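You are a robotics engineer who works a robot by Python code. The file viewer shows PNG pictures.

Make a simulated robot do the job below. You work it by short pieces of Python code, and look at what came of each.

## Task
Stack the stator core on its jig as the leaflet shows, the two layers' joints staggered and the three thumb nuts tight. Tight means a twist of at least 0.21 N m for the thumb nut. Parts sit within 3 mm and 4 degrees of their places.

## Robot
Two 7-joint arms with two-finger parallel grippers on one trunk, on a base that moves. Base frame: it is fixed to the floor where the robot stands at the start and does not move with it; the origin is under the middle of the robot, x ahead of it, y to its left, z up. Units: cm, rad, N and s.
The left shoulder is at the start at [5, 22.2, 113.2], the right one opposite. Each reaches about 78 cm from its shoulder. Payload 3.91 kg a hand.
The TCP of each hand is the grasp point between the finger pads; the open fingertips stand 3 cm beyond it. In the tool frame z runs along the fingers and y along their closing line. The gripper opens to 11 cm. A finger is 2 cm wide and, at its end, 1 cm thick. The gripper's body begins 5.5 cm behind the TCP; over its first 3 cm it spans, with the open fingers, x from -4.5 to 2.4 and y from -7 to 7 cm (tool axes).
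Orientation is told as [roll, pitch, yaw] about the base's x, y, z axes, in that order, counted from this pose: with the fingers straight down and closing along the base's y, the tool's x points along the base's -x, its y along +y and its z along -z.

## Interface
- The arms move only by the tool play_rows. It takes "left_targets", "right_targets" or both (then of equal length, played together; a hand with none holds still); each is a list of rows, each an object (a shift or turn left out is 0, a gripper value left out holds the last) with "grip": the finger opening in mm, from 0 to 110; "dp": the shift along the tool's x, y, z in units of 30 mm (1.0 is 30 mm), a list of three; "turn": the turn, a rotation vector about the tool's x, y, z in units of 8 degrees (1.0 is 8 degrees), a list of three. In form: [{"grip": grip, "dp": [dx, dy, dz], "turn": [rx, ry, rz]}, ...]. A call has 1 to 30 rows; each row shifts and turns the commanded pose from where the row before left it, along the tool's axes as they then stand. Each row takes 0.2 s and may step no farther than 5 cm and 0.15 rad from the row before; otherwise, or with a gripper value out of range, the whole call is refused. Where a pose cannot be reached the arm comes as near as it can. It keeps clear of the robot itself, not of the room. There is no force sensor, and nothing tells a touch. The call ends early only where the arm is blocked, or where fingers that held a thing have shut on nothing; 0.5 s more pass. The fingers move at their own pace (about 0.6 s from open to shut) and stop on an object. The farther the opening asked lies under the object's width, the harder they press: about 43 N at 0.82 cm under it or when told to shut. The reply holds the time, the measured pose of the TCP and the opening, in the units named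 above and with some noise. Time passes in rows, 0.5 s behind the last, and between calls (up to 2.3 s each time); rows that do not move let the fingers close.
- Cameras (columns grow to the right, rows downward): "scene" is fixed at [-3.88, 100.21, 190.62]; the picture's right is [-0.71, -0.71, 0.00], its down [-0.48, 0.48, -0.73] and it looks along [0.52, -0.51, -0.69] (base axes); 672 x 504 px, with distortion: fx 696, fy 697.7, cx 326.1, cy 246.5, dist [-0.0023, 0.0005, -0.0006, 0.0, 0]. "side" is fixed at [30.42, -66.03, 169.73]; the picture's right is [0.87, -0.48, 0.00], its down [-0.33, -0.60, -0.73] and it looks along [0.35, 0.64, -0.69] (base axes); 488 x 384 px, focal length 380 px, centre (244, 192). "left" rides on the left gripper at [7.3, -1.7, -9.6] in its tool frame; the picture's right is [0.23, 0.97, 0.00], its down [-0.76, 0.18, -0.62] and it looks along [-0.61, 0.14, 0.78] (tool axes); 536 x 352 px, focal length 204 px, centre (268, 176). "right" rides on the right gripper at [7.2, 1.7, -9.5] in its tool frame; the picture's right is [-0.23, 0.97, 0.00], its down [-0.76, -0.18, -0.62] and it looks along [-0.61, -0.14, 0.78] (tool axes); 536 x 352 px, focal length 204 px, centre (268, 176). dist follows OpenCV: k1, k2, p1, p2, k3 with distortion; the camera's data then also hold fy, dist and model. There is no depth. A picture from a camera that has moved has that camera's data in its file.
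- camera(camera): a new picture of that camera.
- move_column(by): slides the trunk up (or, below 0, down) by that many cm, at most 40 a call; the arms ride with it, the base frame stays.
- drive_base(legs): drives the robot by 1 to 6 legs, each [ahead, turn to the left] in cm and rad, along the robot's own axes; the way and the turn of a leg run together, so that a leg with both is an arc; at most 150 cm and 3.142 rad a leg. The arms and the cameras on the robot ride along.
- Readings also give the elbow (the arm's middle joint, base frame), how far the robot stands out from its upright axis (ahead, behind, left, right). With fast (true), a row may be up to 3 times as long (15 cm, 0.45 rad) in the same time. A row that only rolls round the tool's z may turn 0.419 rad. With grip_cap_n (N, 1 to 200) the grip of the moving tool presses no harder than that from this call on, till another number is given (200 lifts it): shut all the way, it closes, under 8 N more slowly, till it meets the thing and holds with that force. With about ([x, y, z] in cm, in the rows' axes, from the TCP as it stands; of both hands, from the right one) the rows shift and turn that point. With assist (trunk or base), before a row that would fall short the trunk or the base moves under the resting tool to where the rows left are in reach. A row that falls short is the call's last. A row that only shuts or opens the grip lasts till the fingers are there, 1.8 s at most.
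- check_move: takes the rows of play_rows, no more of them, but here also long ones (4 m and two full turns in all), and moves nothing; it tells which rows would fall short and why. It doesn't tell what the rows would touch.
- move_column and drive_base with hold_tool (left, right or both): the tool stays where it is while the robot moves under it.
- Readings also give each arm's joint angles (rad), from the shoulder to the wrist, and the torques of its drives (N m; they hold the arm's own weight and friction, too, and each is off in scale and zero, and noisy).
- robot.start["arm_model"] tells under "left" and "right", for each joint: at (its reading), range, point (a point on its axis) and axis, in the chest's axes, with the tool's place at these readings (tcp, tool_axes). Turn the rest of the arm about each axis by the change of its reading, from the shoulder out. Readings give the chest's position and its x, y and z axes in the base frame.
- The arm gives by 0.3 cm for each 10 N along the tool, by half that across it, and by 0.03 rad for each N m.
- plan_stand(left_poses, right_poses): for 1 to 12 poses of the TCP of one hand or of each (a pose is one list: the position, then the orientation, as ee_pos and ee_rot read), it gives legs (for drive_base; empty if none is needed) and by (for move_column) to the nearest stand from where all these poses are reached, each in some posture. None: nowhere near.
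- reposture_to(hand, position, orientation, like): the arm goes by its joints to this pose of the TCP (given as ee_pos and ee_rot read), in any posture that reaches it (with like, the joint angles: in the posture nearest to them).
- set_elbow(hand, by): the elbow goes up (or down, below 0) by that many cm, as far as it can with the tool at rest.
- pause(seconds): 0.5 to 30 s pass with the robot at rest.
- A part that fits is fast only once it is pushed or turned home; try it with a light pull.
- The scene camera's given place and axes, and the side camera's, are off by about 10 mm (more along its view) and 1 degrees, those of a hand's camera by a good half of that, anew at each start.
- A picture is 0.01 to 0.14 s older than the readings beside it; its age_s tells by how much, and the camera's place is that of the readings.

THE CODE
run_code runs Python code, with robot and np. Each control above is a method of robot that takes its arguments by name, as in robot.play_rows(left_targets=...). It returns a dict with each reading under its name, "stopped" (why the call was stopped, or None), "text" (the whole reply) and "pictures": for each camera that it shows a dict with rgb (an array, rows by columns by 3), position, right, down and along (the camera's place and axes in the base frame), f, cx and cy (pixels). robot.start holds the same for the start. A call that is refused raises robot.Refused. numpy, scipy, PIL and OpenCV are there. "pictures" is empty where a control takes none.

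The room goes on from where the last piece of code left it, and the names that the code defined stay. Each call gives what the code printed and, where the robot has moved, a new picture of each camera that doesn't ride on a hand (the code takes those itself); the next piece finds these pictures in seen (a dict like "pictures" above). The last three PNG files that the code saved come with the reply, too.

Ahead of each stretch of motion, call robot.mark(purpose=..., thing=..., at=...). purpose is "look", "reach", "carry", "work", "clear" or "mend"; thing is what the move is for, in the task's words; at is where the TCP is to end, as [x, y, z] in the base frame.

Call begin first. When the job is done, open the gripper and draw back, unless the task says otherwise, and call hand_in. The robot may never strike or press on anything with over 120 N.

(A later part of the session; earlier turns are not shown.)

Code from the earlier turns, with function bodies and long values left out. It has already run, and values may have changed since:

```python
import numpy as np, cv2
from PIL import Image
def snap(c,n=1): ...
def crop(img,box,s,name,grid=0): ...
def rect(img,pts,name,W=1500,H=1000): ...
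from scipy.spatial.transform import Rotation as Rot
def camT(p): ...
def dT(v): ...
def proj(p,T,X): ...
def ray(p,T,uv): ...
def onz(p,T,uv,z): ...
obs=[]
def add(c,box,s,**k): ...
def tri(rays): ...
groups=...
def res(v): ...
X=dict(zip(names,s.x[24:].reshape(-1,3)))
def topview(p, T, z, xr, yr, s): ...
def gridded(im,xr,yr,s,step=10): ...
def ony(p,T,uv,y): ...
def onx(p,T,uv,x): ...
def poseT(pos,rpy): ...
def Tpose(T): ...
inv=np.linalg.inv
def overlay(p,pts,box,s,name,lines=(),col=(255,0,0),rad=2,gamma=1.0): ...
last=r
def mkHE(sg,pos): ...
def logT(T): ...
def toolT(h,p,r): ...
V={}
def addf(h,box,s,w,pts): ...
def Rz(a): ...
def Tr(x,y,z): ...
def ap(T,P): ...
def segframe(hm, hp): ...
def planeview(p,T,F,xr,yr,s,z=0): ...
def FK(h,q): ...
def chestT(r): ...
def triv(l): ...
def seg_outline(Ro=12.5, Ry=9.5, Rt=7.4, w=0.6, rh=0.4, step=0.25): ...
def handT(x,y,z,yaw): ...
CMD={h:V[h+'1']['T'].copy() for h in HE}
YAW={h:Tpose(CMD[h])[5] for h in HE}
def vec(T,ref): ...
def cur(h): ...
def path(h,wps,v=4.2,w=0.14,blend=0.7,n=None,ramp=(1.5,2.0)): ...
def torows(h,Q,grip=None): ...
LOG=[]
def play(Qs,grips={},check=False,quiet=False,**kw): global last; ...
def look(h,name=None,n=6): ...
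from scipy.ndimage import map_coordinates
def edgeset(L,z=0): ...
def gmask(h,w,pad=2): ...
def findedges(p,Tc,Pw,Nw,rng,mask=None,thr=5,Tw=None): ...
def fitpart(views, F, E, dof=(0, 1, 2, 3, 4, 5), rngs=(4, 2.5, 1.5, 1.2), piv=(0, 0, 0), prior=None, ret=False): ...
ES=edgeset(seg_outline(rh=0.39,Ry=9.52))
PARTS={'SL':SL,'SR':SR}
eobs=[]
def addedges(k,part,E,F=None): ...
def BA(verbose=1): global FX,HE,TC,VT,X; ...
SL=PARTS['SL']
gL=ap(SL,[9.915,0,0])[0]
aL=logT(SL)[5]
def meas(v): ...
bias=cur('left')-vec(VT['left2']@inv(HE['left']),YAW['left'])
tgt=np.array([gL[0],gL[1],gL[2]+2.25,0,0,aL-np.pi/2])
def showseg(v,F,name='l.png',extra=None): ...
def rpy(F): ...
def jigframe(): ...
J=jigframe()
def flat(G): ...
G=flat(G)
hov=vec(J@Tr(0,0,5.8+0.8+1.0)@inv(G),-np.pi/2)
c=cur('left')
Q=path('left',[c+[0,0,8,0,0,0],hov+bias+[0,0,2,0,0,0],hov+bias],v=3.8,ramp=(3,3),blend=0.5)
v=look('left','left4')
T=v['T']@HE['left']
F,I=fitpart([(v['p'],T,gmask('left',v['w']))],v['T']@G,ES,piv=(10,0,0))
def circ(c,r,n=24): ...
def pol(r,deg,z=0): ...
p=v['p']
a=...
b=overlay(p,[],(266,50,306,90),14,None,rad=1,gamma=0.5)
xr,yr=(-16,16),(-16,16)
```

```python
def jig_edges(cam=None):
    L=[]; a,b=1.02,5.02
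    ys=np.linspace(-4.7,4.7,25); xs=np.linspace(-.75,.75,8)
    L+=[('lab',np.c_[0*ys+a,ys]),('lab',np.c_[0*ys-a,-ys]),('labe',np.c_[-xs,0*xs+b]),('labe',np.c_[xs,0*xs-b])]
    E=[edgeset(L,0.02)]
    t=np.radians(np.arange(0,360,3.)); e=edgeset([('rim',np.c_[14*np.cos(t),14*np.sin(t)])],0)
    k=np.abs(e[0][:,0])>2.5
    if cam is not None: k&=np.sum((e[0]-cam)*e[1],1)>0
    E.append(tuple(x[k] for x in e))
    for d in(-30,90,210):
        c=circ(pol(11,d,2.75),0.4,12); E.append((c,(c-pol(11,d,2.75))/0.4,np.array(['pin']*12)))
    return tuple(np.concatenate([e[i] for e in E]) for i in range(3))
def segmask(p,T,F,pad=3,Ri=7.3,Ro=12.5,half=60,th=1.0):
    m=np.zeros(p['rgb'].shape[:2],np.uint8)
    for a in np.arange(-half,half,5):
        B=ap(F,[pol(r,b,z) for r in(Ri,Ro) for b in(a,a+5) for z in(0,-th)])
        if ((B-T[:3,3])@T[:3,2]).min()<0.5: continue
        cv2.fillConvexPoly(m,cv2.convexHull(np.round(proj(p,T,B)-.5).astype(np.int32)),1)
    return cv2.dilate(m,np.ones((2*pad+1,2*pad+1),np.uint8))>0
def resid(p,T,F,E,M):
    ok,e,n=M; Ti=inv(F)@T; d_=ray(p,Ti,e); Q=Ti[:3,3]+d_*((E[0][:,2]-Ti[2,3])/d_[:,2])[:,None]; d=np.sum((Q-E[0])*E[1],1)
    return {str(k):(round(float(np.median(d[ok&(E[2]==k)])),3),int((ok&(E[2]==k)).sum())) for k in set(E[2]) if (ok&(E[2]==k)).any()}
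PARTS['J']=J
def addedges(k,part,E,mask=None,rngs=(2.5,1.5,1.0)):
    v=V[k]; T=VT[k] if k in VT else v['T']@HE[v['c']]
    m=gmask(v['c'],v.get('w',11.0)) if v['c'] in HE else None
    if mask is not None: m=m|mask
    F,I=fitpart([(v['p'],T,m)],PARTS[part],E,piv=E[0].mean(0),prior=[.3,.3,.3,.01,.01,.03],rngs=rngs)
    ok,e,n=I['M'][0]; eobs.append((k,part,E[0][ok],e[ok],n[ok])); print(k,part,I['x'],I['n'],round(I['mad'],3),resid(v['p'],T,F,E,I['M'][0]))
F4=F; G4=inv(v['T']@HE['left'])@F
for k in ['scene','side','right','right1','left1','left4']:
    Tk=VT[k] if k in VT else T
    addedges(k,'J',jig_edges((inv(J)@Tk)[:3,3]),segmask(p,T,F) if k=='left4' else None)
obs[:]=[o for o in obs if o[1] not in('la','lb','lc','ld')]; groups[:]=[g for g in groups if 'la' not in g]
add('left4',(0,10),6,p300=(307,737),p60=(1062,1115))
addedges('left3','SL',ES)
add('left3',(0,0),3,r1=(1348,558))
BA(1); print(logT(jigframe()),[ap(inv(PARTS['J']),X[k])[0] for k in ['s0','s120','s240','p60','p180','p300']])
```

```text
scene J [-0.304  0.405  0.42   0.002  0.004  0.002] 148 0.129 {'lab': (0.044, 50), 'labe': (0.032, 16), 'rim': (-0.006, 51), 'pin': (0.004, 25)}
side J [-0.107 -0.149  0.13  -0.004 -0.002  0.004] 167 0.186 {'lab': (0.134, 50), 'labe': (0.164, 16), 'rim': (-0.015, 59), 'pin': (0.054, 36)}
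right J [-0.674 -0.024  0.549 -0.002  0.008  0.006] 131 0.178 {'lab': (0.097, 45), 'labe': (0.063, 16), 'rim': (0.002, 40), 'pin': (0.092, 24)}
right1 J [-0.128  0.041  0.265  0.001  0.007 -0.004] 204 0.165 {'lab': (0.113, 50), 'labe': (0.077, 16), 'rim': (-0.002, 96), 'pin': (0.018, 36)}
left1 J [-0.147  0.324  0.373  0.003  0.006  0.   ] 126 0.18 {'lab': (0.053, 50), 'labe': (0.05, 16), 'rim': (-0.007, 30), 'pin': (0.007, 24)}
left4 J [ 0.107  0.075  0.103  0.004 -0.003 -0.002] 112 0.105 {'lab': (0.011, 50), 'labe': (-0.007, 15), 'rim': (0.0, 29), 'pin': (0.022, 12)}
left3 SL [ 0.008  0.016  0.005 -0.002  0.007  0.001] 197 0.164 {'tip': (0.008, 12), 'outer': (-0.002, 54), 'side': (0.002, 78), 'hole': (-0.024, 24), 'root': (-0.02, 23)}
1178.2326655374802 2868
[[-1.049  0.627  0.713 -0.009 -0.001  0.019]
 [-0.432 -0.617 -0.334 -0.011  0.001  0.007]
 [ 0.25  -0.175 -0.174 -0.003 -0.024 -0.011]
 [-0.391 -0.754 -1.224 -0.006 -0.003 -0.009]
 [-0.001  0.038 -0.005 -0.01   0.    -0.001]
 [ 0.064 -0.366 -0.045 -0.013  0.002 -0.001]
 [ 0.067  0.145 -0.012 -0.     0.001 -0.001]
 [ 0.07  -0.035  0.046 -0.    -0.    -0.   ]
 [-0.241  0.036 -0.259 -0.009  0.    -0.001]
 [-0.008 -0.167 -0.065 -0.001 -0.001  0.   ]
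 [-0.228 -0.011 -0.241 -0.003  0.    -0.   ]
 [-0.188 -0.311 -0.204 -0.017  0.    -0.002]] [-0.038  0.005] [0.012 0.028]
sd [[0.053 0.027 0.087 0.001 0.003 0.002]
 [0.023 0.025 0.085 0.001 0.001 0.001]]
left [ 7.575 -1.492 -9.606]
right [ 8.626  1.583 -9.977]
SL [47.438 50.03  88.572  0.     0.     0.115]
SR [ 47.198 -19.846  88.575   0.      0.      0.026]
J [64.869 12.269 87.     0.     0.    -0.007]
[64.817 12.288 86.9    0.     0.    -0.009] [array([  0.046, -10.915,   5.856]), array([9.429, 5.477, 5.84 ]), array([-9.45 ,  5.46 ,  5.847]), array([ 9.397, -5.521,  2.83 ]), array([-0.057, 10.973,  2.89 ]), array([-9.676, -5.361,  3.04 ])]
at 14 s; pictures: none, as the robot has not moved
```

```python
obs[:]=[o for o in obs if not(o[0]=='left4' and o[1]=='p60')]
for i,(k,pt,Pm,e,n) in enumerate(eobs):
    if pt=='J' and k!='left4':
        m=np.linalg.norm(Pm[:,:2],axis=1)>13; eobs[i]=(k,pt,Pm[m],e[m],n[m])
BA(1); J=PARTS['J']; print(logT(jigframe()),[ap(inv(J),X[k])[0] for k in ['s0','s120','s240','p60','p180','p300']])
print(rpy(inv(J)@VT['left4']@G4), ap(inv(J)@VT['left4']@G4,[pol(11,30,-1),pol(11,-30,-1)]))
print(inv(HE['left']@G4))
```

```text
217.65733674079507 2396
[[-0.425  0.728  0.141 -0.01  -0.007  0.017]
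 [ 0.488 -0.193 -0.133 -0.006 -0.006  0.004]
 [-0.048 -0.147 -0.364 -0.002 -0.007 -0.006]
 [-0.489 -0.742 -1.3   -0.005  0.003 -0.012]
 [-0.003  0.019 -0.026  0.    -0.    -0.001]
 [ 0.04  -0.055 -0.006 -0.     0.001  0.001]
 [ 0.013  0.04   0.012  0.     0.    -0.   ]
 [-0.02   0.056  0.021 -0.    -0.     0.   ]
 [-0.054  0.036 -0.038 -0.    -0.     0.   ]
 [ 0.026  0.058  0.069 -0.    -0.     0.   ]
 [-0.026 -0.002 -0.011 -0.     0.     0.   ]
 [-0.018 -0.126 -0.005  0.001 -0.    -0.   ]] [-0.026  0.052] [0.011 0.021]
sd [[0.02  0.022 0.067 0.001 0.001 0.001]
 [0.02  0.023 0.067 0.001 0.001 0.001]]
left [ 7.602 -1.804 -9.773]
right [  8.684   1.496 -10.044]
SL [47.343 50.262 88.49   0.     0.     0.121]
SR [ 47.466 -19.817  88.491   0.      0.      0.033]
J [64.939 12.504 86.958  0.     0.    -0.001]
[64.982 12.475 86.9    0.     0.    -0.001] [array([  0.101, -10.982,   5.747]), array([9.552, 5.438, 5.745]), array([-9.434,  5.436,  5.747]), array([ 9.507, -5.53 ,  2.759]), array([ 0.033, 10.945,  2.745]), array([-9.497, -5.48 ,  2.756])]
[-0.05  -0.192  7.696 -0.004  0.013  0.002] [[ 9.45   5.324  6.545]
 [ 9.474 -5.676  6.591]]
[[-0.001  1.     0.019  9.862]
 [ 1.     0.001  0.002  0.065]
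 [ 0.002  0.019 -1.     2.386]
 [ 0.     0.     0.     1.   ]]
at 14 s; pictures: none, as the robot has not moved
```

```python
def inhand(v,G,E=None,rngs=(4,2.5,1.5,1.2),prior=None):
    h=v['c']; F,I=fitpart([(v['p'],HE[h],gmask(h,v['w']))],G,ES if E is None else E,piv=(10,0,0),rngs=rngs,prior=prior)
    print('inhand d',I['x'],I['n'],round(I['mad'],3)); return F
def jigfit(v,mask,E=None,prior=(.2,.2,.08,.0015,.0015,.004),rngs=(3,2,1.2)):
    # returns the tool pose in the jig's frame, from the picture
    h=v['c']; Tt=inv(J)@v['T']; T=Tt@HE[h]
    if E is None: E=jig_edges(T[:3,3])
    F,I=fitpart([(v['p'],T,gmask(h,v['w'])|mask)],np.eye(4),E,piv=Tt[:3,3],prior=np.array(prior)*0.6,rngs=rngs)
    print('jig d',I['x'],'sd',I['sd'],I['n'],round(I['mad'],3),resid(v['p'],T,F,E,I['M'][0])); v['I']=I; v['E']=E
    return inv(F)@Tt
G=HE['left']@G4
c=cur('left'); d=np.array([0.065,0.16,0,0.002,-0.002,-0.002])
Q=path('left',[c+d+[0,0,-0.4,0,0,0],c+d+[0,0,-1.5,0,0,0]],v=0.5,blend=0.3)
play({'left':Q})
v=look('left','left5'); G=inhand(v,G); Tt=jigfit(v,segmask(v['p'],HE['left'],G))
print(rpy(Tt@G),ap(Tt@G,[pol(11,30,-1),pol(11,-30,-1)]))
overlay(v['p'],proj(v['p'],Tt@HE['left'],circ(pol(11,30,5.75),0.35)),(256,40,316,100),12,'a.png',rad=1,gamma=0.5);
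```

```text
left 5 rows t 16.3 cmd [74.938 12.722 95.437  0.006 -0.004 -1.572] err [-0.128 -0.102 -0.067  0.001  0.002  0.002] w 5.18
   q [1.499, 0.241, -1.417, 1.428, 1.475, -1.691, -0.368] tau [16.36, 0.64, 8.22, 0.65, 0.1, -0.12, 0.09] el [62.55, 38.56, 110.7] chest [27.36, 12.07, 112.86]
inhand d [-0.002 -0.002  0.007  0.004 -0.004 -0.   ] 195 0.142
jig d [ 0.084 -0.011 -0.004  0.004 -0.002 -0.001] sd [0.014 0.025 0.022 0.002 0.001 0.001] 115 0.114 {'lab': (0.011, 50), 'labe': (-0.008, 16), 'rim': (0.0, 31), 'pin': (0.014, 12)}
[-0.085  0.047  6.143 -0.003  0.01   0.003] [[ 9.417  5.57   5.033]
 [ 9.446 -5.43   5.069]]
at 16 s; pictures: scene, side, a.png
```

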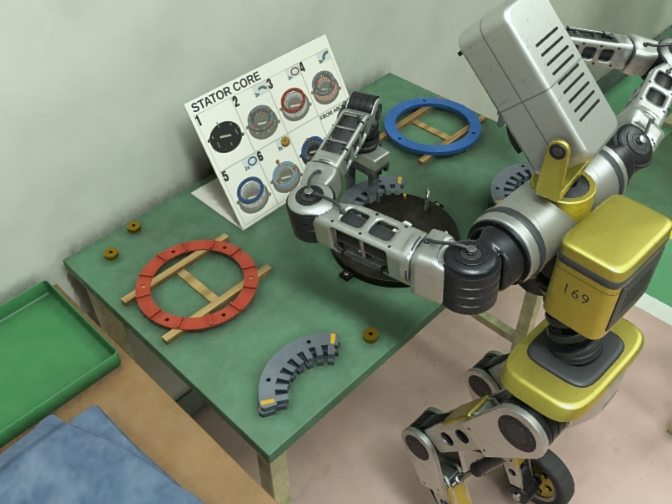

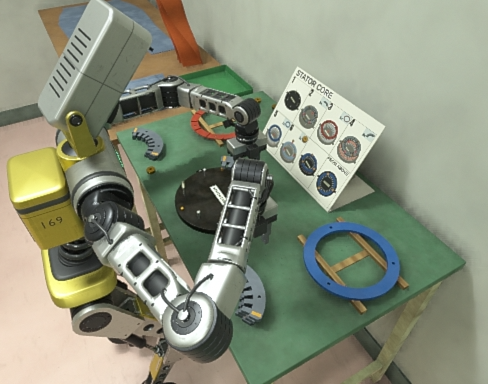

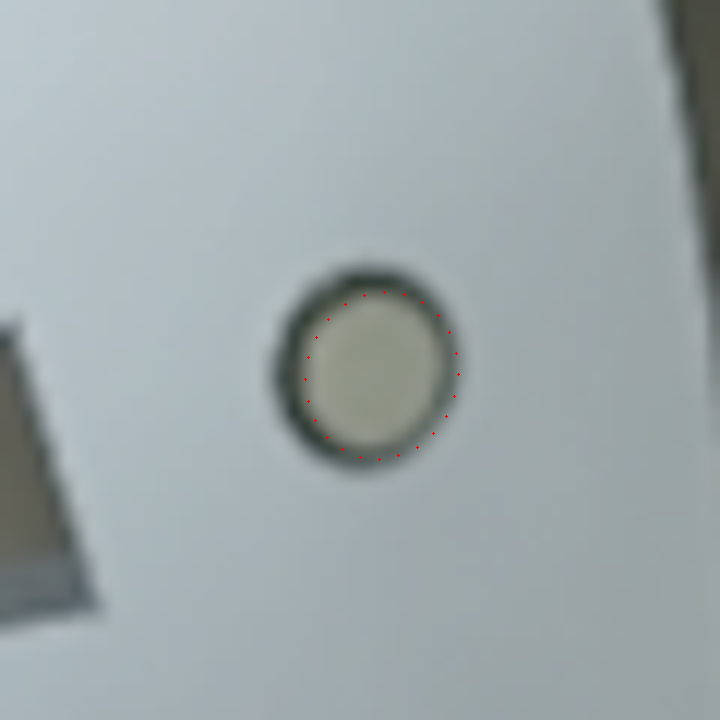

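```python
c=cur('left'); d=np.array([0.09,-0.04,0,0.001,-0.001,-0.002])
play({'left':path('left',[c+d+[0,0,-1,0,0,0],c+d+[0,0,-2.9,0,0,0]],v=0.8,blend=0.3)})
v=look('left','left6'); G1=inhand(v,G); Tt=jigfit(v,segmask(v['p'],HE['left'],G1))
H=ap(Tt@G1,[pol(11,30,-1),pol(11,-30,-1)]); print(rpy(Tt@G1),H)
if abs(H[0,2]-H[1,2])<0.15 and H[:,2].max()<2.4:
    G=G1; c=cur('left')
    play({'left':path('left',[c+[0,0,-H[:,2].mean()-0.05,0,0,0]],v=0.8)})
    v=look('left','left7'); G1=inhand(v,G); Tt=jigfit(v,segmask(v['p'],HE['left'],G1))
    H=ap(Tt@G1,[pol(11,30,-1),pol(11,-30,-1)]); print(rpy(Tt@G1),H)
showseg(v,v['T']@G1)
```

```text
left 6 rows t 17.7 cmd [75.028 12.682 92.537  0.007 -0.005 -1.574] err [-0.158  0.068  1.263 -0.002  0.004  0.001] w 5.18
   q [1.468, 0.236, -1.431, 1.412, 1.449, -1.667, -0.386] tau [8.14, 0.85, 2.39, -0.85, -0.6, 0.79, -0.13] el [62.36, 38.35, 110.01] chest [27.26, 12.09, 112.83]
inhand d [-0.005 -0.032 -0.011  0.083 -0.005 -0.   ] 192 0.118
jig d [ 0.07   0.049  0.06   0.005 -0.    -0.002] sd [0.009 0.021 0.016 0.002 0.001 0.001] 105 0.107 {'lab': (0.007, 50), 'labe': (-0.004, 16), 'rim': (0.001, 22), 'pin': (0.004, 11)}
[-0.022 -0.001  4.453  0.081  0.005 -0.   ] [[ 9.502  5.561  3.857]
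 [ 9.497 -5.403  2.97 ]]
at 18 s; pictures: scene, side, l.png
```

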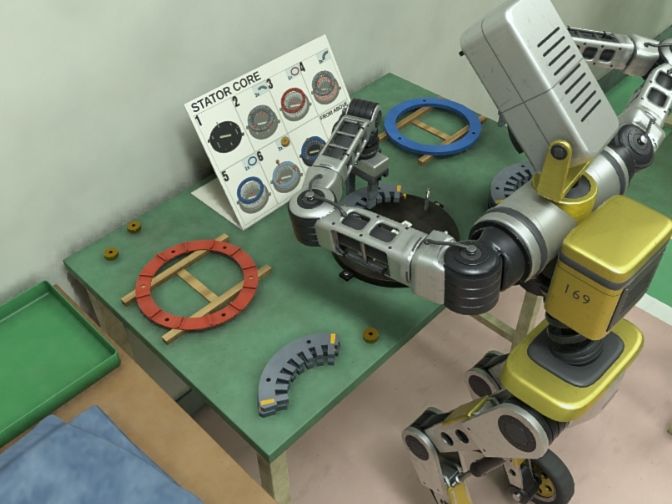

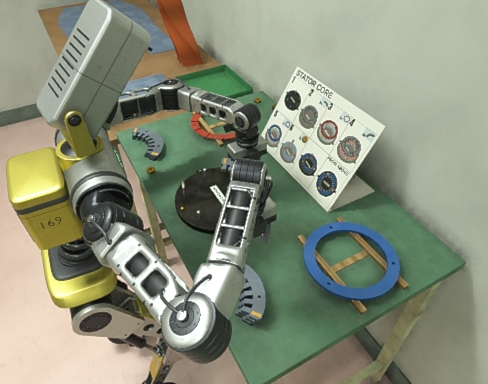

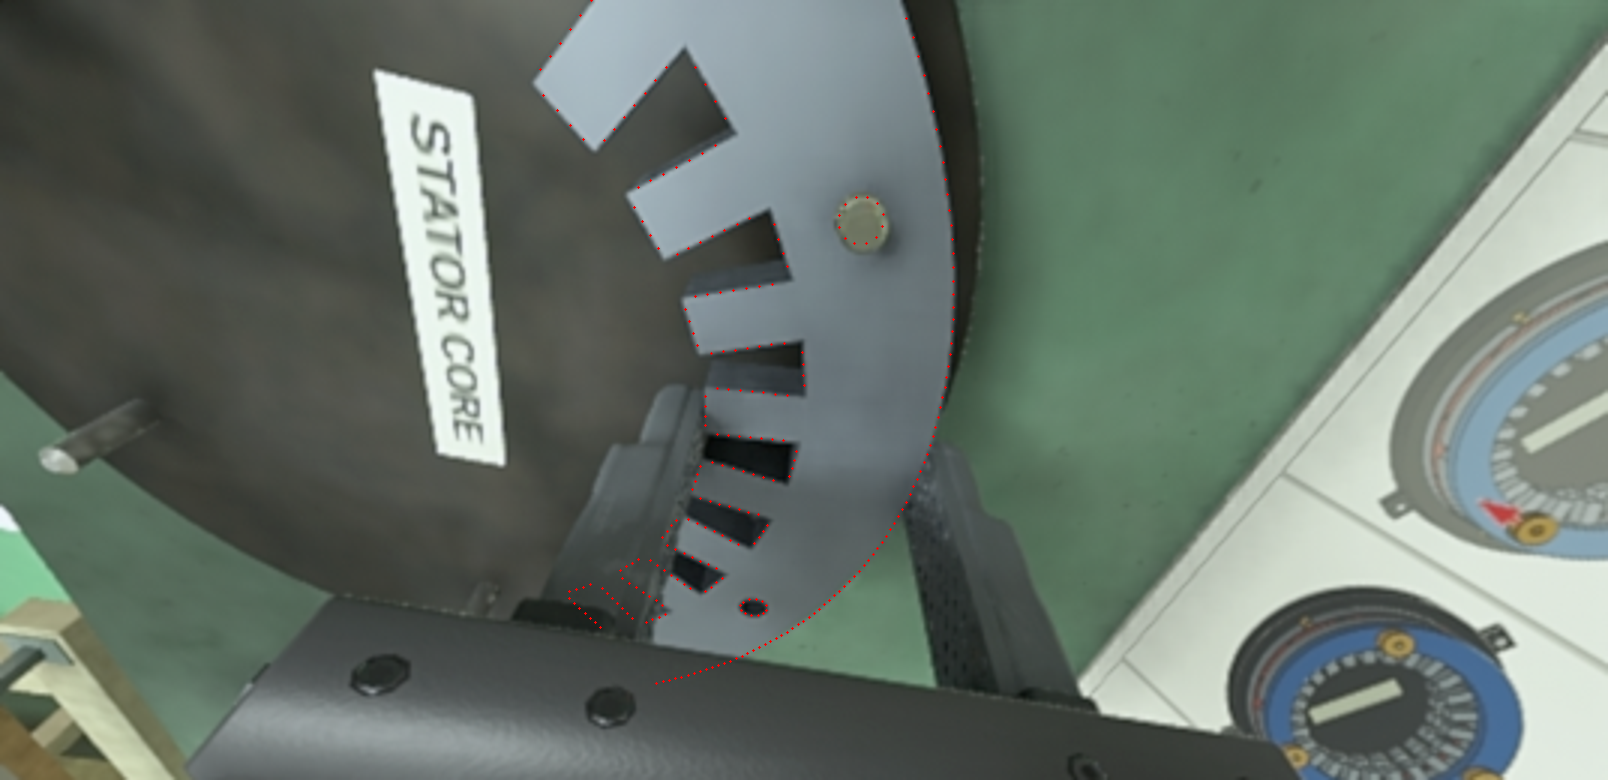

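```python
robot.mark(purpose='mend',thing='segment cocked on the stud',at=[74.9,12.6,93.9])
overlay(v['p'],proj(v['p'],Tt@HE['left'],circ(pol(11,30,5.75),0.4)),(256,40,316,100),12,'a.png',rad=1,gamma=0.5);
c=cur('left')
play({'left':path('left',[c+[0,0,1.4,0,0,0]],v=0.8)})
def status(h,G,name=None,th=0):
    v=look(h,name); G1=inhand(v,G); Tt=jigfit(v,segmask(v['p'],HE[h],G1))
    S=Rz(-np.radians(th))@Tt@G1
    H=ap(S,[pol(11,30,-.5),pol(11,-30,-.5)])-[pol(11,30,.5),pol(11,-30,.5)]; print('part',rpy(S),'\nholes(+30,-30) err',H.ravel())
    return v,G1,Tt,H
v,G1,Tt,H=status('left',G1,'left7')
```

```text
left 4 rows t 18.8 cmd [75.028 12.682 93.937  0.007 -0.005 -1.574] err [-0.148 -0.042  0.033 -0.008  0.001 -0.002] w 5.18
   q [1.468, 0.241, -1.424, 1.421, 1.456, -1.672, -0.384] tau [18.25, 1.29, 8.07, 0.21, -0.58, -0.18, -0.02] el [62.32, 38.64, 110.19] chest [27.42, 12.08, 112.84]
inhand d [-0.002 -0.001  0.007  0.003 -0.005  0.   ] 190 0.112
jig d [ 0.024  0.011  0.109  0.004 -0.    -0.002] sd [0.009 0.021 0.015 0.002 0.001 0.001] 107 0.112 {'lab': (0.007, 50), 'labe': (-0.005, 16), 'rim': (0.002, 24), 'pin': (0.007, 11)}
part [-0.036  0.049  4.603  0.08   0.006 -0.003] 
holes(+30,-30) err [-0.02   0.043  3.99  -0.058  0.078  3.112]
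at 19 s; pictures: scene, side, a.png
```

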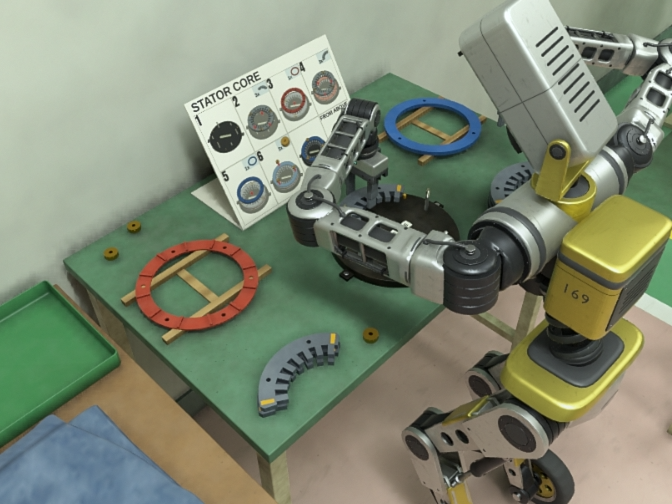

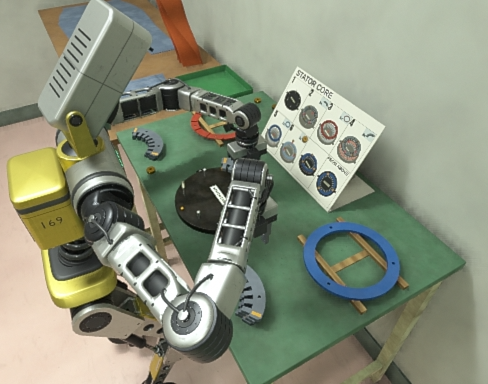

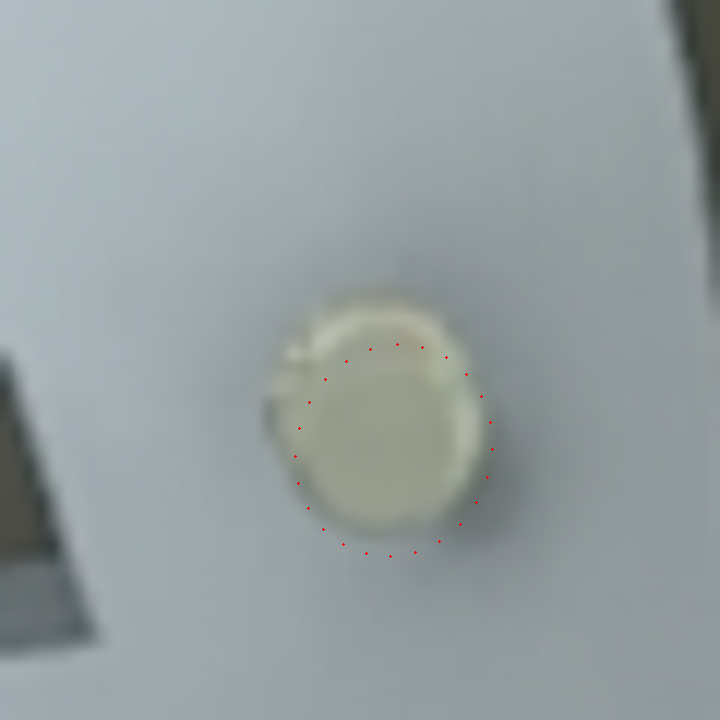

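```python
def Jac(h,r,pt):
    q=np.array(r[h+'_joint angles']); C=chestT(r); T=C@FK(h,q)[0]; Jm=np.zeros((6,7))
    for i in range(7):
        d=q.copy(); d[i]+=1e-5; N=C@FK(h,d)[0]
        Jm[:3,i]=(ap(N,pt)-ap(T,pt))[0]/1e-3; Jm[3:,i]=Rot.from_matrix(N[:3,:3]@T[:3,:3].T).as_rotvec()/1e-5
    return Jm
def wrench(h,r,r0,pt=(0,0,2.7)):
    Jm=Jac(h,r,np.array(pt,float)); dt=np.array(r[h+'_joint torques'])-np.array(r0[h+'_joint torques'])
    sg=np.array([.8,.5,.5,.3,.1,.1,.06]); pr=np.array([10,10,20,.5,.5,.5])
    A=np.vstack([Jm.T/sg[:,None],np.diag(1/pr)]); return np.linalg.lstsq(A,np.r_[dt/sg,np.zeros(6)],rcond=None)[0]
for r in LOG[3:]: print('exerted',wrench('left',r,LOG[2]))
def about(h,pt_tool,rv,shift=(0,0,0)):
    # commanded pose after a turn rv (base axes) about a point of the tool, and a shift
    T=CMD[h]; c=ap(T,pt_tool)[0]; return vec(Tr(*(c+shift))@dT(np.r_[0,0,0,rv])@Tr(*-c)@T,YAW[h])
G=G1; hp=ap(G,pol(11,30,-.5))[0]
Q=path('left',[about('left',hp,np.array([-0.088,0,0.002])*f) for f in(.25,.5,.75,1)],w=0.025,blend=0)
play({'left':Q}); print('exerted',wrench('left',last,LOG[2]))
v,G1,Tt,H=status('left',G,'left8')
overlay(v['p'],proj(v['p'],Tt@HE['left'],circ(pol(11,30,5.75),0.4)),(256,40,316,100),12,'a.png',rad=1,gamma=0.5);
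```

```text
exerted [-0.347  0.63   1.349 -0.011  0.042  0.01 ]
exerted [  4.931  -1.9   -20.562  -0.034   0.144  -0.205]
exerted [ 1.919  1.349  2.615  0.155 -0.096 -0.1  ]
left 6 rows t 20.0 cmd [75.039 12.917 94.403  0.007 -0.093 -1.572] err [-0.119 -0.167  0.117 -0.003  0.008  0.003] w 5.18
   q [1.449, 0.293, -1.384, 1.468, 1.464, -1.625, -0.384] tau [16.31, 0.77, 8.41, 0.9, -0.01, 0.25, 0.03] el [62.18, 39.94, 109.6] chest [27.43, 12.09, 112.86]
exerted [-0.342  0.533  0.878 -0.264 -0.197 -0.036]
inhand d [ 0.005  0.002 -0.013 -0.002  0.007  0.   ] 194 0.11
jig d [ 0.101 -0.075  0.079  0.001 -0.001 -0.001] sd [0.01  0.016 0.017 0.001 0.001 0.001] 111 0.111 {'lab': (0.007, 50), 'labe': (-0.002, 16), 'rim': (-0.006, 28), 'pin': (0.011, 11)}
part [ 0.045 -0.01   5.124 -0.001  0.006  0.004] 
holes(+30,-30) err [0.02  0.027 4.064 0.064 0.027 4.07 ]
at 20 s; pictures: scene, side, a.png
```

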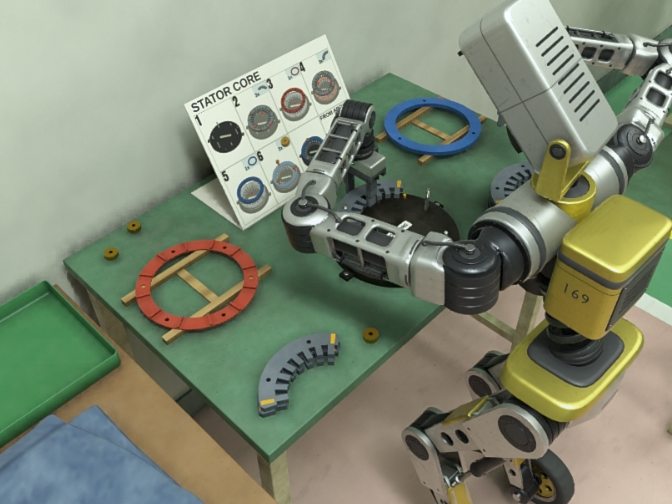

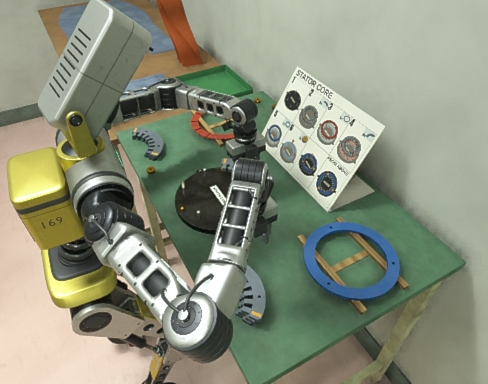

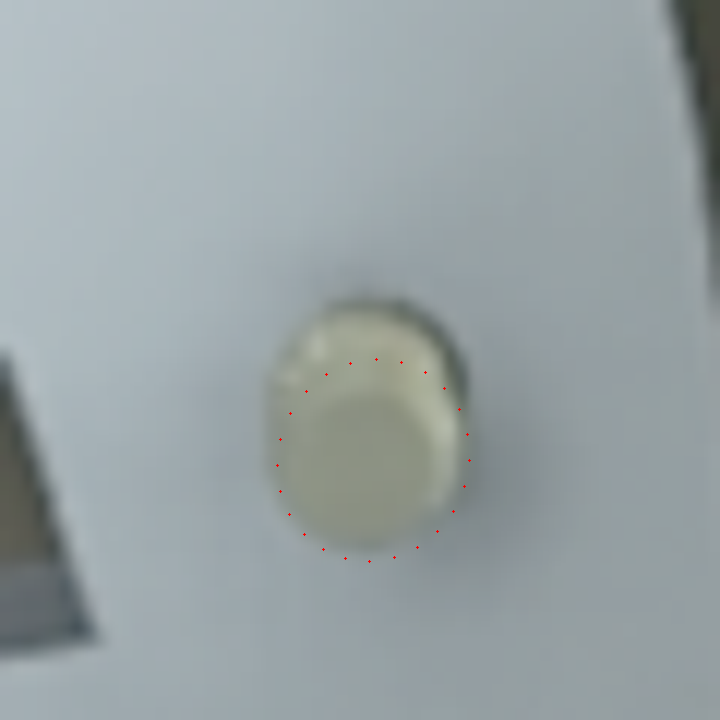

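```python
robot.mark(purpose='carry',thing='first segment of the lower layer',at=[74.9,12.7,90.3])
G=G1; c=cur('left')
q=about('left',hp,[-0.004,0,-0.003],[-0.025,-0.035,-0.9])
play({'left':path('left',[q],v=0.35)}); print('exerted',wrench('left',last,LOG[2]))
v,G1,Tt,H=status('left',G,'left9')
if abs(H[0,2]-H[1,2])<0.12 and H[0,2]<3.35:
    c=cur('left'); G=G1
    play({'left':path('left',[c+[0,0,-1.0,0,0,0]],v=0.35)}); print('exerted',wrench('left',last,LOG[2]))
    v,G1,Tt,H=status('left',G,'left10')
overlay(v['p'],proj(v['p'],Tt@HE['left'],circ(pol(11,30,5.75),0.4)),(256,40,316,100),12,'a.png',rad=1,gamma=0.5);
```

```text
left 5 rows t 21.5 cmd [74.998 12.892 93.523  0.007 -0.097 -1.575] err [-0.088 -0.052  0.367 -0.006  0.009 -0.   ] w 5.16
   q [1.436, 0.291, -1.389, 1.463, 1.459, -1.616, -0.394] tau [13.96, 1.2, 6.87, 0.18, -0.17, 0.26, -0.1] el [61.81, 39.82, 109.36] chest [27.39, 12.09, 112.86]
exerted [ 1.602  0.669 -4.731 -0.347  0.046 -0.181]
inhand d [-0.003 -0.036 -0.008  0.09  -0.011 -0.004] 198 0.138
jig d [ 0.144 -0.045  0.135  0.003 -0.002 -0.002] sd [0.012 0.019 0.018 0.002 0.001 0.001] 114 0.107 {'lab': (0.007, 50), 'labe': (-0.003, 16), 'rim': (0.001, 30), 'pin': (0.004, 12)}
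part [-0.037  0.028  4.414  0.085  0.001 -0.006] 
holes(+30,-30) err [-0.006 -0.003  3.874 -0.069  0.037  2.941]
at 21 s; pictures: scene, side, a.png
```

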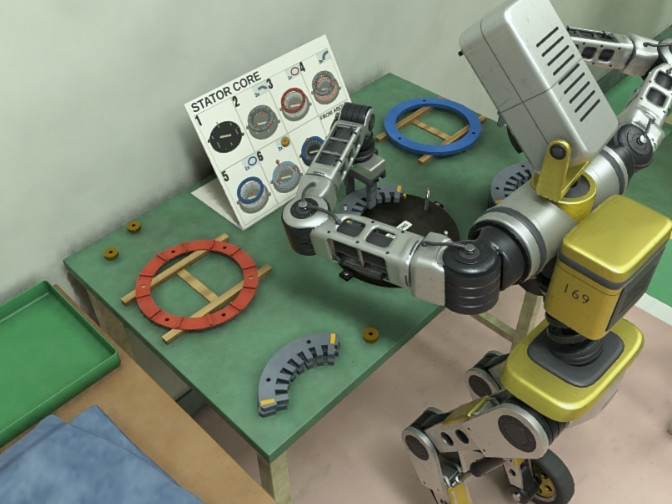

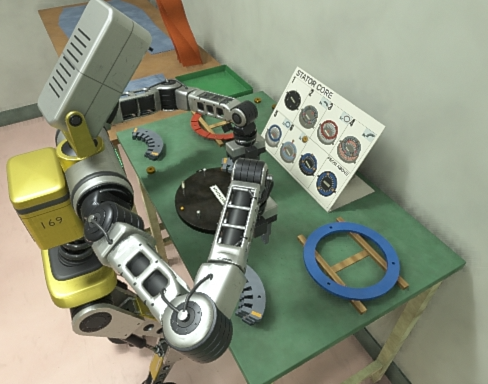

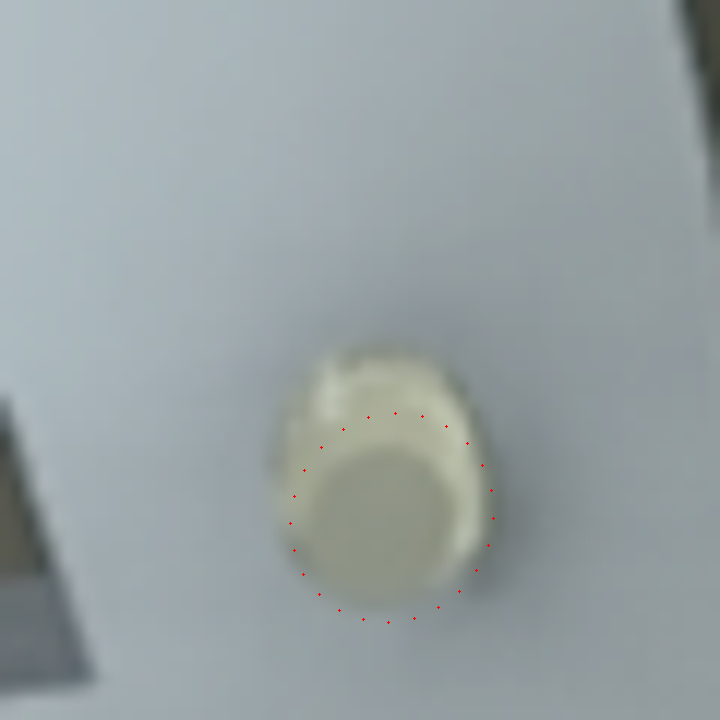

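```python
def radial(p,T,c,rs,angs,nrm=None):
    lin=(p['rgb']/255.)**2.2
    pts=np.array([[c+pol(r,a) for r in rs] for a in angs]).reshape(-1,3)
    uv=proj(p,T,pts)-.5
    return map_coordinates(lin[...,1],[uv[:,1],uv[:,0]],order=3).reshape(len(angs),len(rs))
def fitcirc(p,T,c,r0=0.4,dr=0.16,angs=np.arange(0,360,15)):
    c=np.array(c,float)
    for it in range(3):
        rs=np.linspace(r0-dr,r0+dr,41); Pf=radial(p,T,c,rs,angs); out=[]
        for f in Pf:
            g=(f-f[-1])/(f[0]-f[-1]); j=np.argmax(g<0.5); out.append(np.interp(0.5,[g[j],g[j-1]],[rs[j],rs[j-1]]))
        A=np.c_[np.cos(np.radians(angs)),np.sin(np.radians(angs)),np.ones(len(angs))]
        x=np.linalg.lstsq(A,out,rcond=None)[0]; c[:2]+=x[:2]; r0=x[2]
    return c,r0,np.std(A@x-out)
for k in ['left2','left3']:
    print(k,fitcirc(V[k]['p'],inv(PARTS['SL'])@VT[k],pol(11,30)))
print('left4',fitcirc(V['left4']['p'],inv(G4),pol(11,30)))
ims=[]
for k in ['left4','left5','left6','left8','left9']:
    vv=V[k]; Gk=inhand(vv,HE['left']@G4 if k in('left4','left5') else (G if k!='left9' else G1)); Tk=jigfit(vv,segmask(vv['p'],HE['left'],Gk))@HE['left']; vv['G']=Gk; vv['Tj']=Tk
    print(k,'pin',fitcirc(vv['p'],Tk,pol(11,210,2.8),dr=0.25))
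    S=Tk@inv(HE['left'])@Gk
    im=planeview(vv['p'],Tk,S@Tr(*pol(11,30)),(-.8,.8),(-.8,.8),200); im=(255*(im/255.)**0.6).astype(np.uint8); cv2.circle(im,(160,160),85,(255,0,0),1); ims.append(im)
Image.fromarray(np.hstack(ims)).save('a.png')
ps=snap('scene',6); crop(ps['rgb'],(330,150,440,240),10,'b.png',10)
overlay(V['left9']['p'],[],(0,0,536,260),3,'c.png',gamma=0.7);
```

```text
left2 (array([9.518, 5.497, 0.   ]), np.float64(0.4357765181742791), np.float64(0.006086258426336251))
left3 (array([9.517, 5.507, 0.   ]), np.float64(0.4372685592906391), np.float64(0.005327259470522767))
left4 (array([9.514, 5.485, 0.   ]), np.float64(0.4365675795657357), np.float64(0.004559945921150702))
inhand d [-0.    -0.     0.     0.    -0.001  0.   ] 195 0.122
jig d [ 0.125 -0.02   0.006  0.002 -0.001 -0.001] sd [0.014 0.027 0.028 0.002 0.001 0.001] 112 0.106 {'lab': (0.012, 50), 'labe': (-0.005, 15), 'rim': (-0.005, 29), 'pin': (0.018, 12)}
left4 pin (array([-9.495, -5.471,  2.8  ]), np.float64(0.41046196638197247), np.float64(0.022468893158013356))
inhand d [-0.002 -0.002  0.007  0.004 -0.004 -0.   ] 195 0.142
jig d [ 0.084 -0.011 -0.004  0.004 -0.002 -0.001] sd [0.014 0.025 0.022 0.002 0.001 0.001] 115 0.114 {'lab': (0.011, 50), 'labe': (-0.008, 16), 'rim': (0.0, 31), 'pin': (0.014, 12)}
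left5 pin (array([-9.458, -5.489,  2.8  ]), np.float64(0.3854552588256126), np.float64(0.054912011535139235))
inhand d [-0.003 -0.001  0.006 -0.    -0.002 -0.001] 192 0.118
jig d [ 0.07   0.049  0.06   0.005 -0.    -0.002] sd [0.009 0.021 0.016 0.002 0.001 0.001] 105 0.107 {'lab': (0.007, 50), 'labe': (-0.004, 16), 'rim': (0.001, 22), 'pin': (0.004, 11)}
left6 pin (array([-9.454, -5.501,  2.8  ]), np.float64(0.38167852762294874), np.float64(0.07595239104662459))
inhand d [-0.  0.  0. -0.  0. -0.] 194 0.11
jig d [ 0.101 -0.075  0.079  0.001 -0.001 -0.001] sd [0.01  0.016 0.017 0.001 0.001 0.001] 111 0.111 {'lab': (0.007, 50), 'labe': (-0.002, 16), 'rim': (-0.006, 28), 'pin': (0.011, 11)}
left8 pin (array([-9.452, -5.505,  2.8  ]), np.float64(0.378456271455974), np.float64(0.07225797569855943))
inhand d [-0. -0.  0.  0. -0.  0.] 198 0.138
jig d [ 0.144 -0.045  0.135  0.003 -0.002 -0.002] sd [0.012 0.019 0.018 0.002 0.001 0.001] 114 0.107 {'lab': (0.007, 50), 'labe': (-0.003, 16), 'rim': (0.001, 30), 'pin': (0.004, 12)}
left9 pin (array([-9.443, -5.516,  2.8  ]), np.float64(0.38501656716008603), np.float64(0.08233128631043687))
at 21 s; pictures: a.png, b.png, c.png
```

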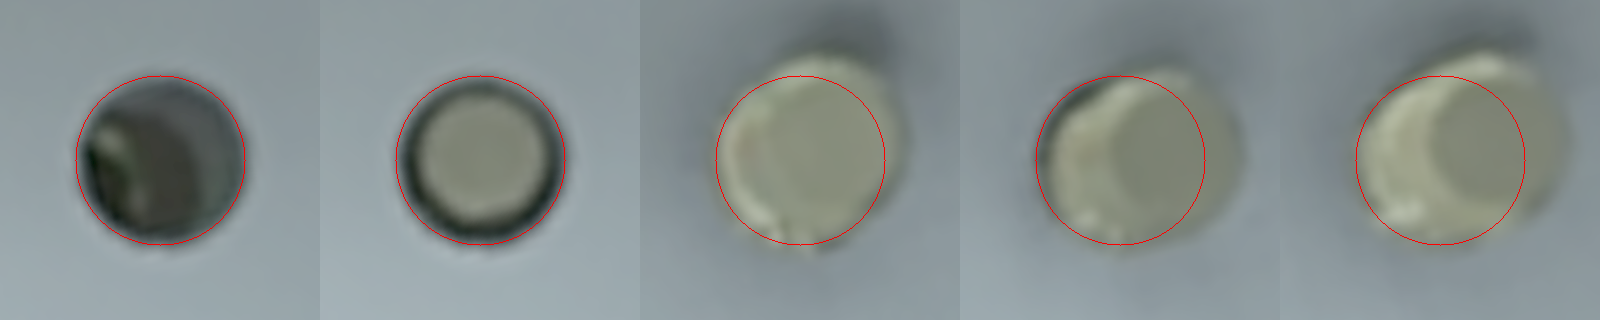

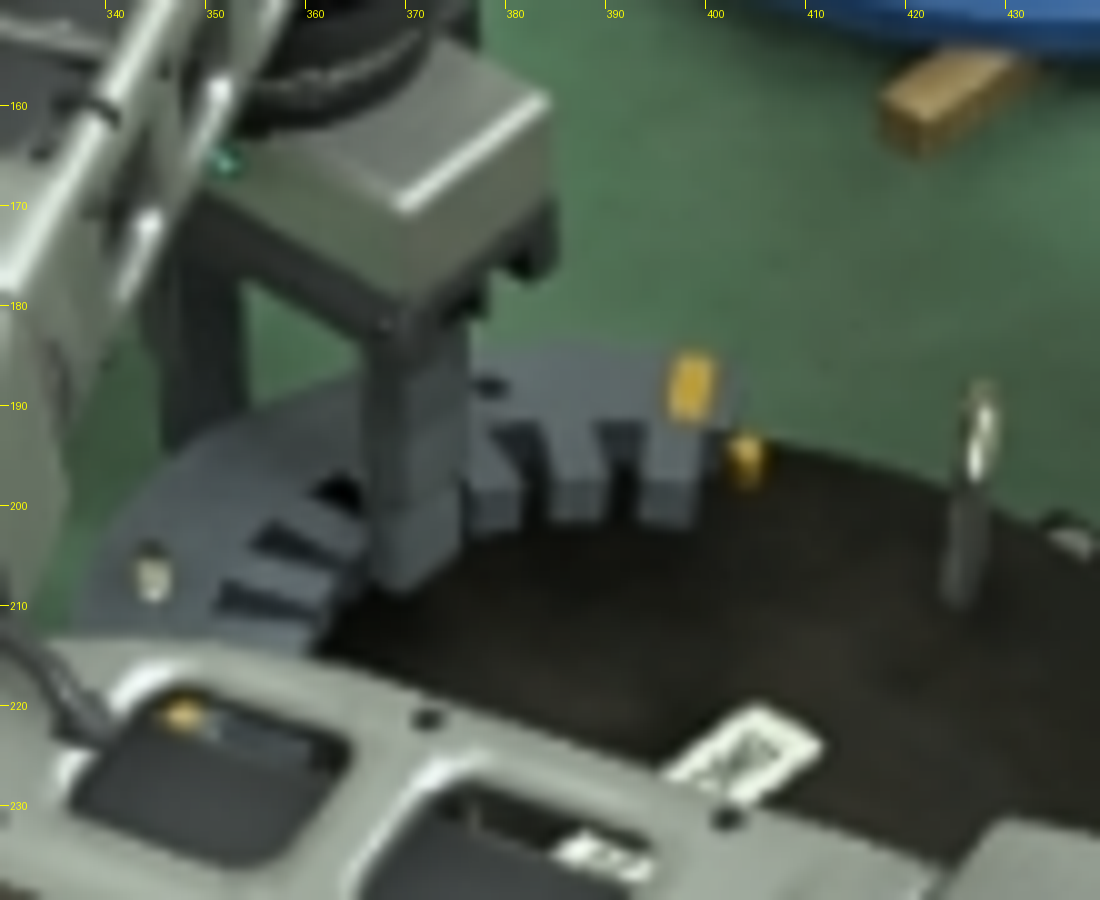

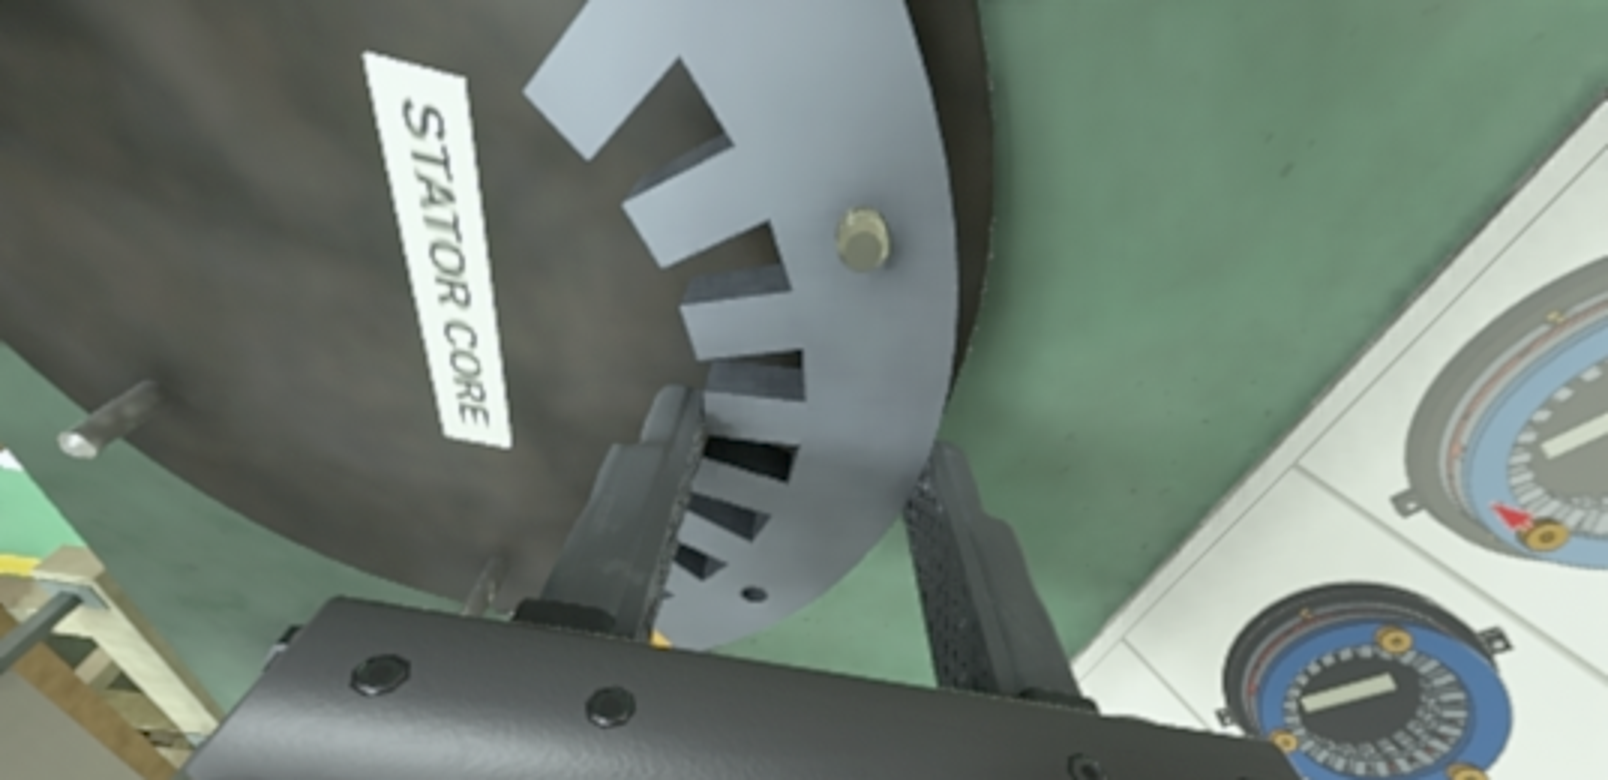

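```python
robot.mark(purpose='mend',thing='segment caught on the stud shoulder',at=[74.9,12.6,93.6])
def holeview(v,Tt,G,sg=1):
    Tk=Tt@HE[v['c']]
    im=planeview(v['p'],Tk,Tt@G@Tr(*pol(11,30*sg)),(-.9,.9),(-.9,.9),250); im=(255*(im/255.)**0.6).astype(np.uint8); cv2.circle(im,(225,225),109,(255,0,0),1); return im
G=G1; c=cur('left')
play({'left':path('left',[c+[0.03,-0.2,0,0,0,0.003]],v=0.08)}); print('exerted',wrench('left',last,LOG[2]))
v,G1,Tt,H=status('left',G,'left10')
Image.fromarray(np.hstack([holeview(v,Tt,G1,s) for s in(1,-1)])).save('a.png')
```

```text
left 5 rows t 22.6 cmd [75.028 12.692 93.523  0.007 -0.097 -1.572] err [-0.128  0.148  0.367 -0.001  0.008 -0.002] w 5.18
   q [1.436, 0.293, -1.388, 1.466, 1.456, -1.614, -0.393] tau [14.63, 0.34, 6.88, 0.31, -0.18, 0.66, 0.1] el [61.81, 39.82, 109.36] chest [27.38, 12.11, 112.86]
exerted [ 1.733 -1.734 -4.709 -0.194 -0.065  0.024]
inhand d [-0.002 -0.001 -0.001  0.001  0.    -0.001] 199 0.146
jig d [ 0.088 -0.011  0.069  0.003 -0.    -0.002] sd [0.009 0.017 0.014 0.001 0.001 0.001] 114 0.096 {'lab': (0.009, 50), 'labe': (-0.002, 16), 'rim': (-0.008, 31), 'pin': (0.008, 11)}
part [-0.038  0.033  4.385  0.085 -0.004 -0.006] 
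holes(+30,-30) err [-0.006  0.     3.895 -0.066  0.04   2.96 ]
at 23 s; pictures: scene, side, a.png
```

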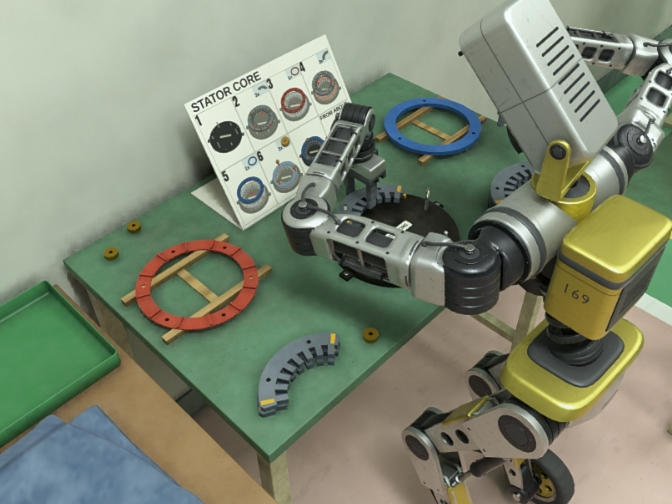

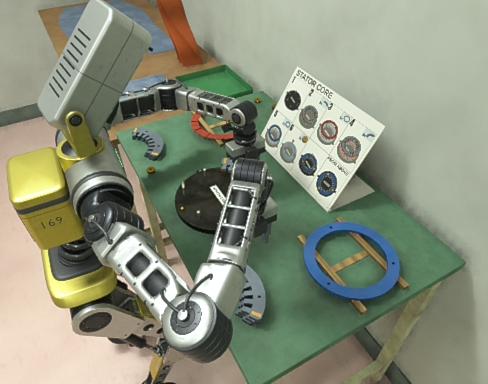

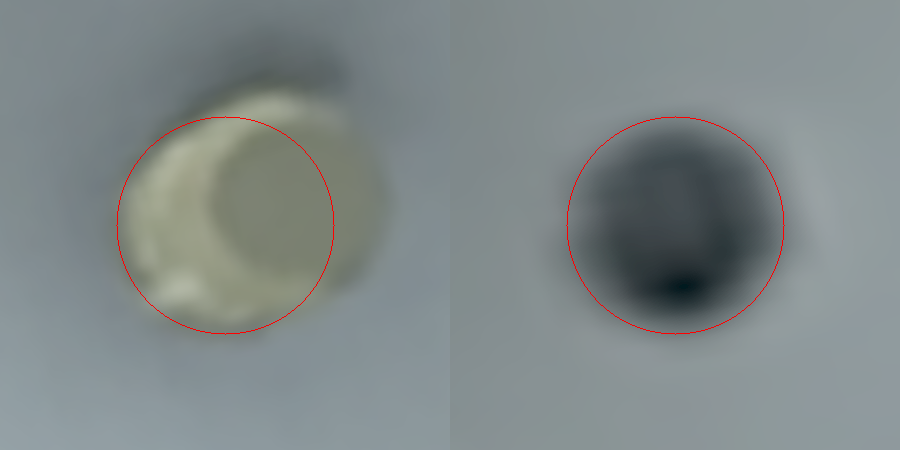

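```python
G=G1; hp=ap(G,pol(11,30,-.5))[0]
Q=path('left',[about('left',hp,np.array([-0.085,0.004,0.002])*f,np.array([0.0,-0.08,0.55])*min(1,2*f)) for f in(.25,.5,.75,1)],w=0.025,v=0.4,blend=0)
play({'left':Q}); print('exerted',wrench('left',last,LOG[2]))
v,G1,Tt,H=status('left',G,'left11')
Image.fromarray(np.hstack([holeview(v,Tt,G1,s) for s in(1,-1)])).save('a.png')
```

```text
left 6 rows t 24.1 cmd [75.049 12.839 94.501  0.003 -0.182 -1.569] err [-0.189  0.051 -0.141 -0.002  0.008  0.001] w 5.18
   q [1.414, 0.342, -1.342, 1.503, 1.48, -1.573, -0.407] tau [17.02, -1.39, 8.59, 1.42, 0.1, 0.82, 0.1] el [61.55, 41.4, 108.88] chest [27.43, 12.11, 112.86]
exerted [-0.28  -4.091  1.202  0.177 -0.297  0.069]
inhand d [ 0.003  0.002 -0.006  0.     0.003  0.   ] 199 0.128
jig d [ 0.062 -0.156 -0.009  0.004 -0.001 -0.001] sd [0.015 0.02  0.02  0.002 0.002 0.001] 112 0.118 {'lab': (0.009, 50), 'labe': (0.002, 16), 'rim': (-0.011, 29), 'pin': (0.01, 11)}
part [ 0.011 -0.005  5.148 -0.002  0.003 -0.001] 
holes(+30,-30) err [ 0.017 -0.018  4.107  0.003 -0.018  4.124]
at 24 s; pictures: scene, side, a.png
```

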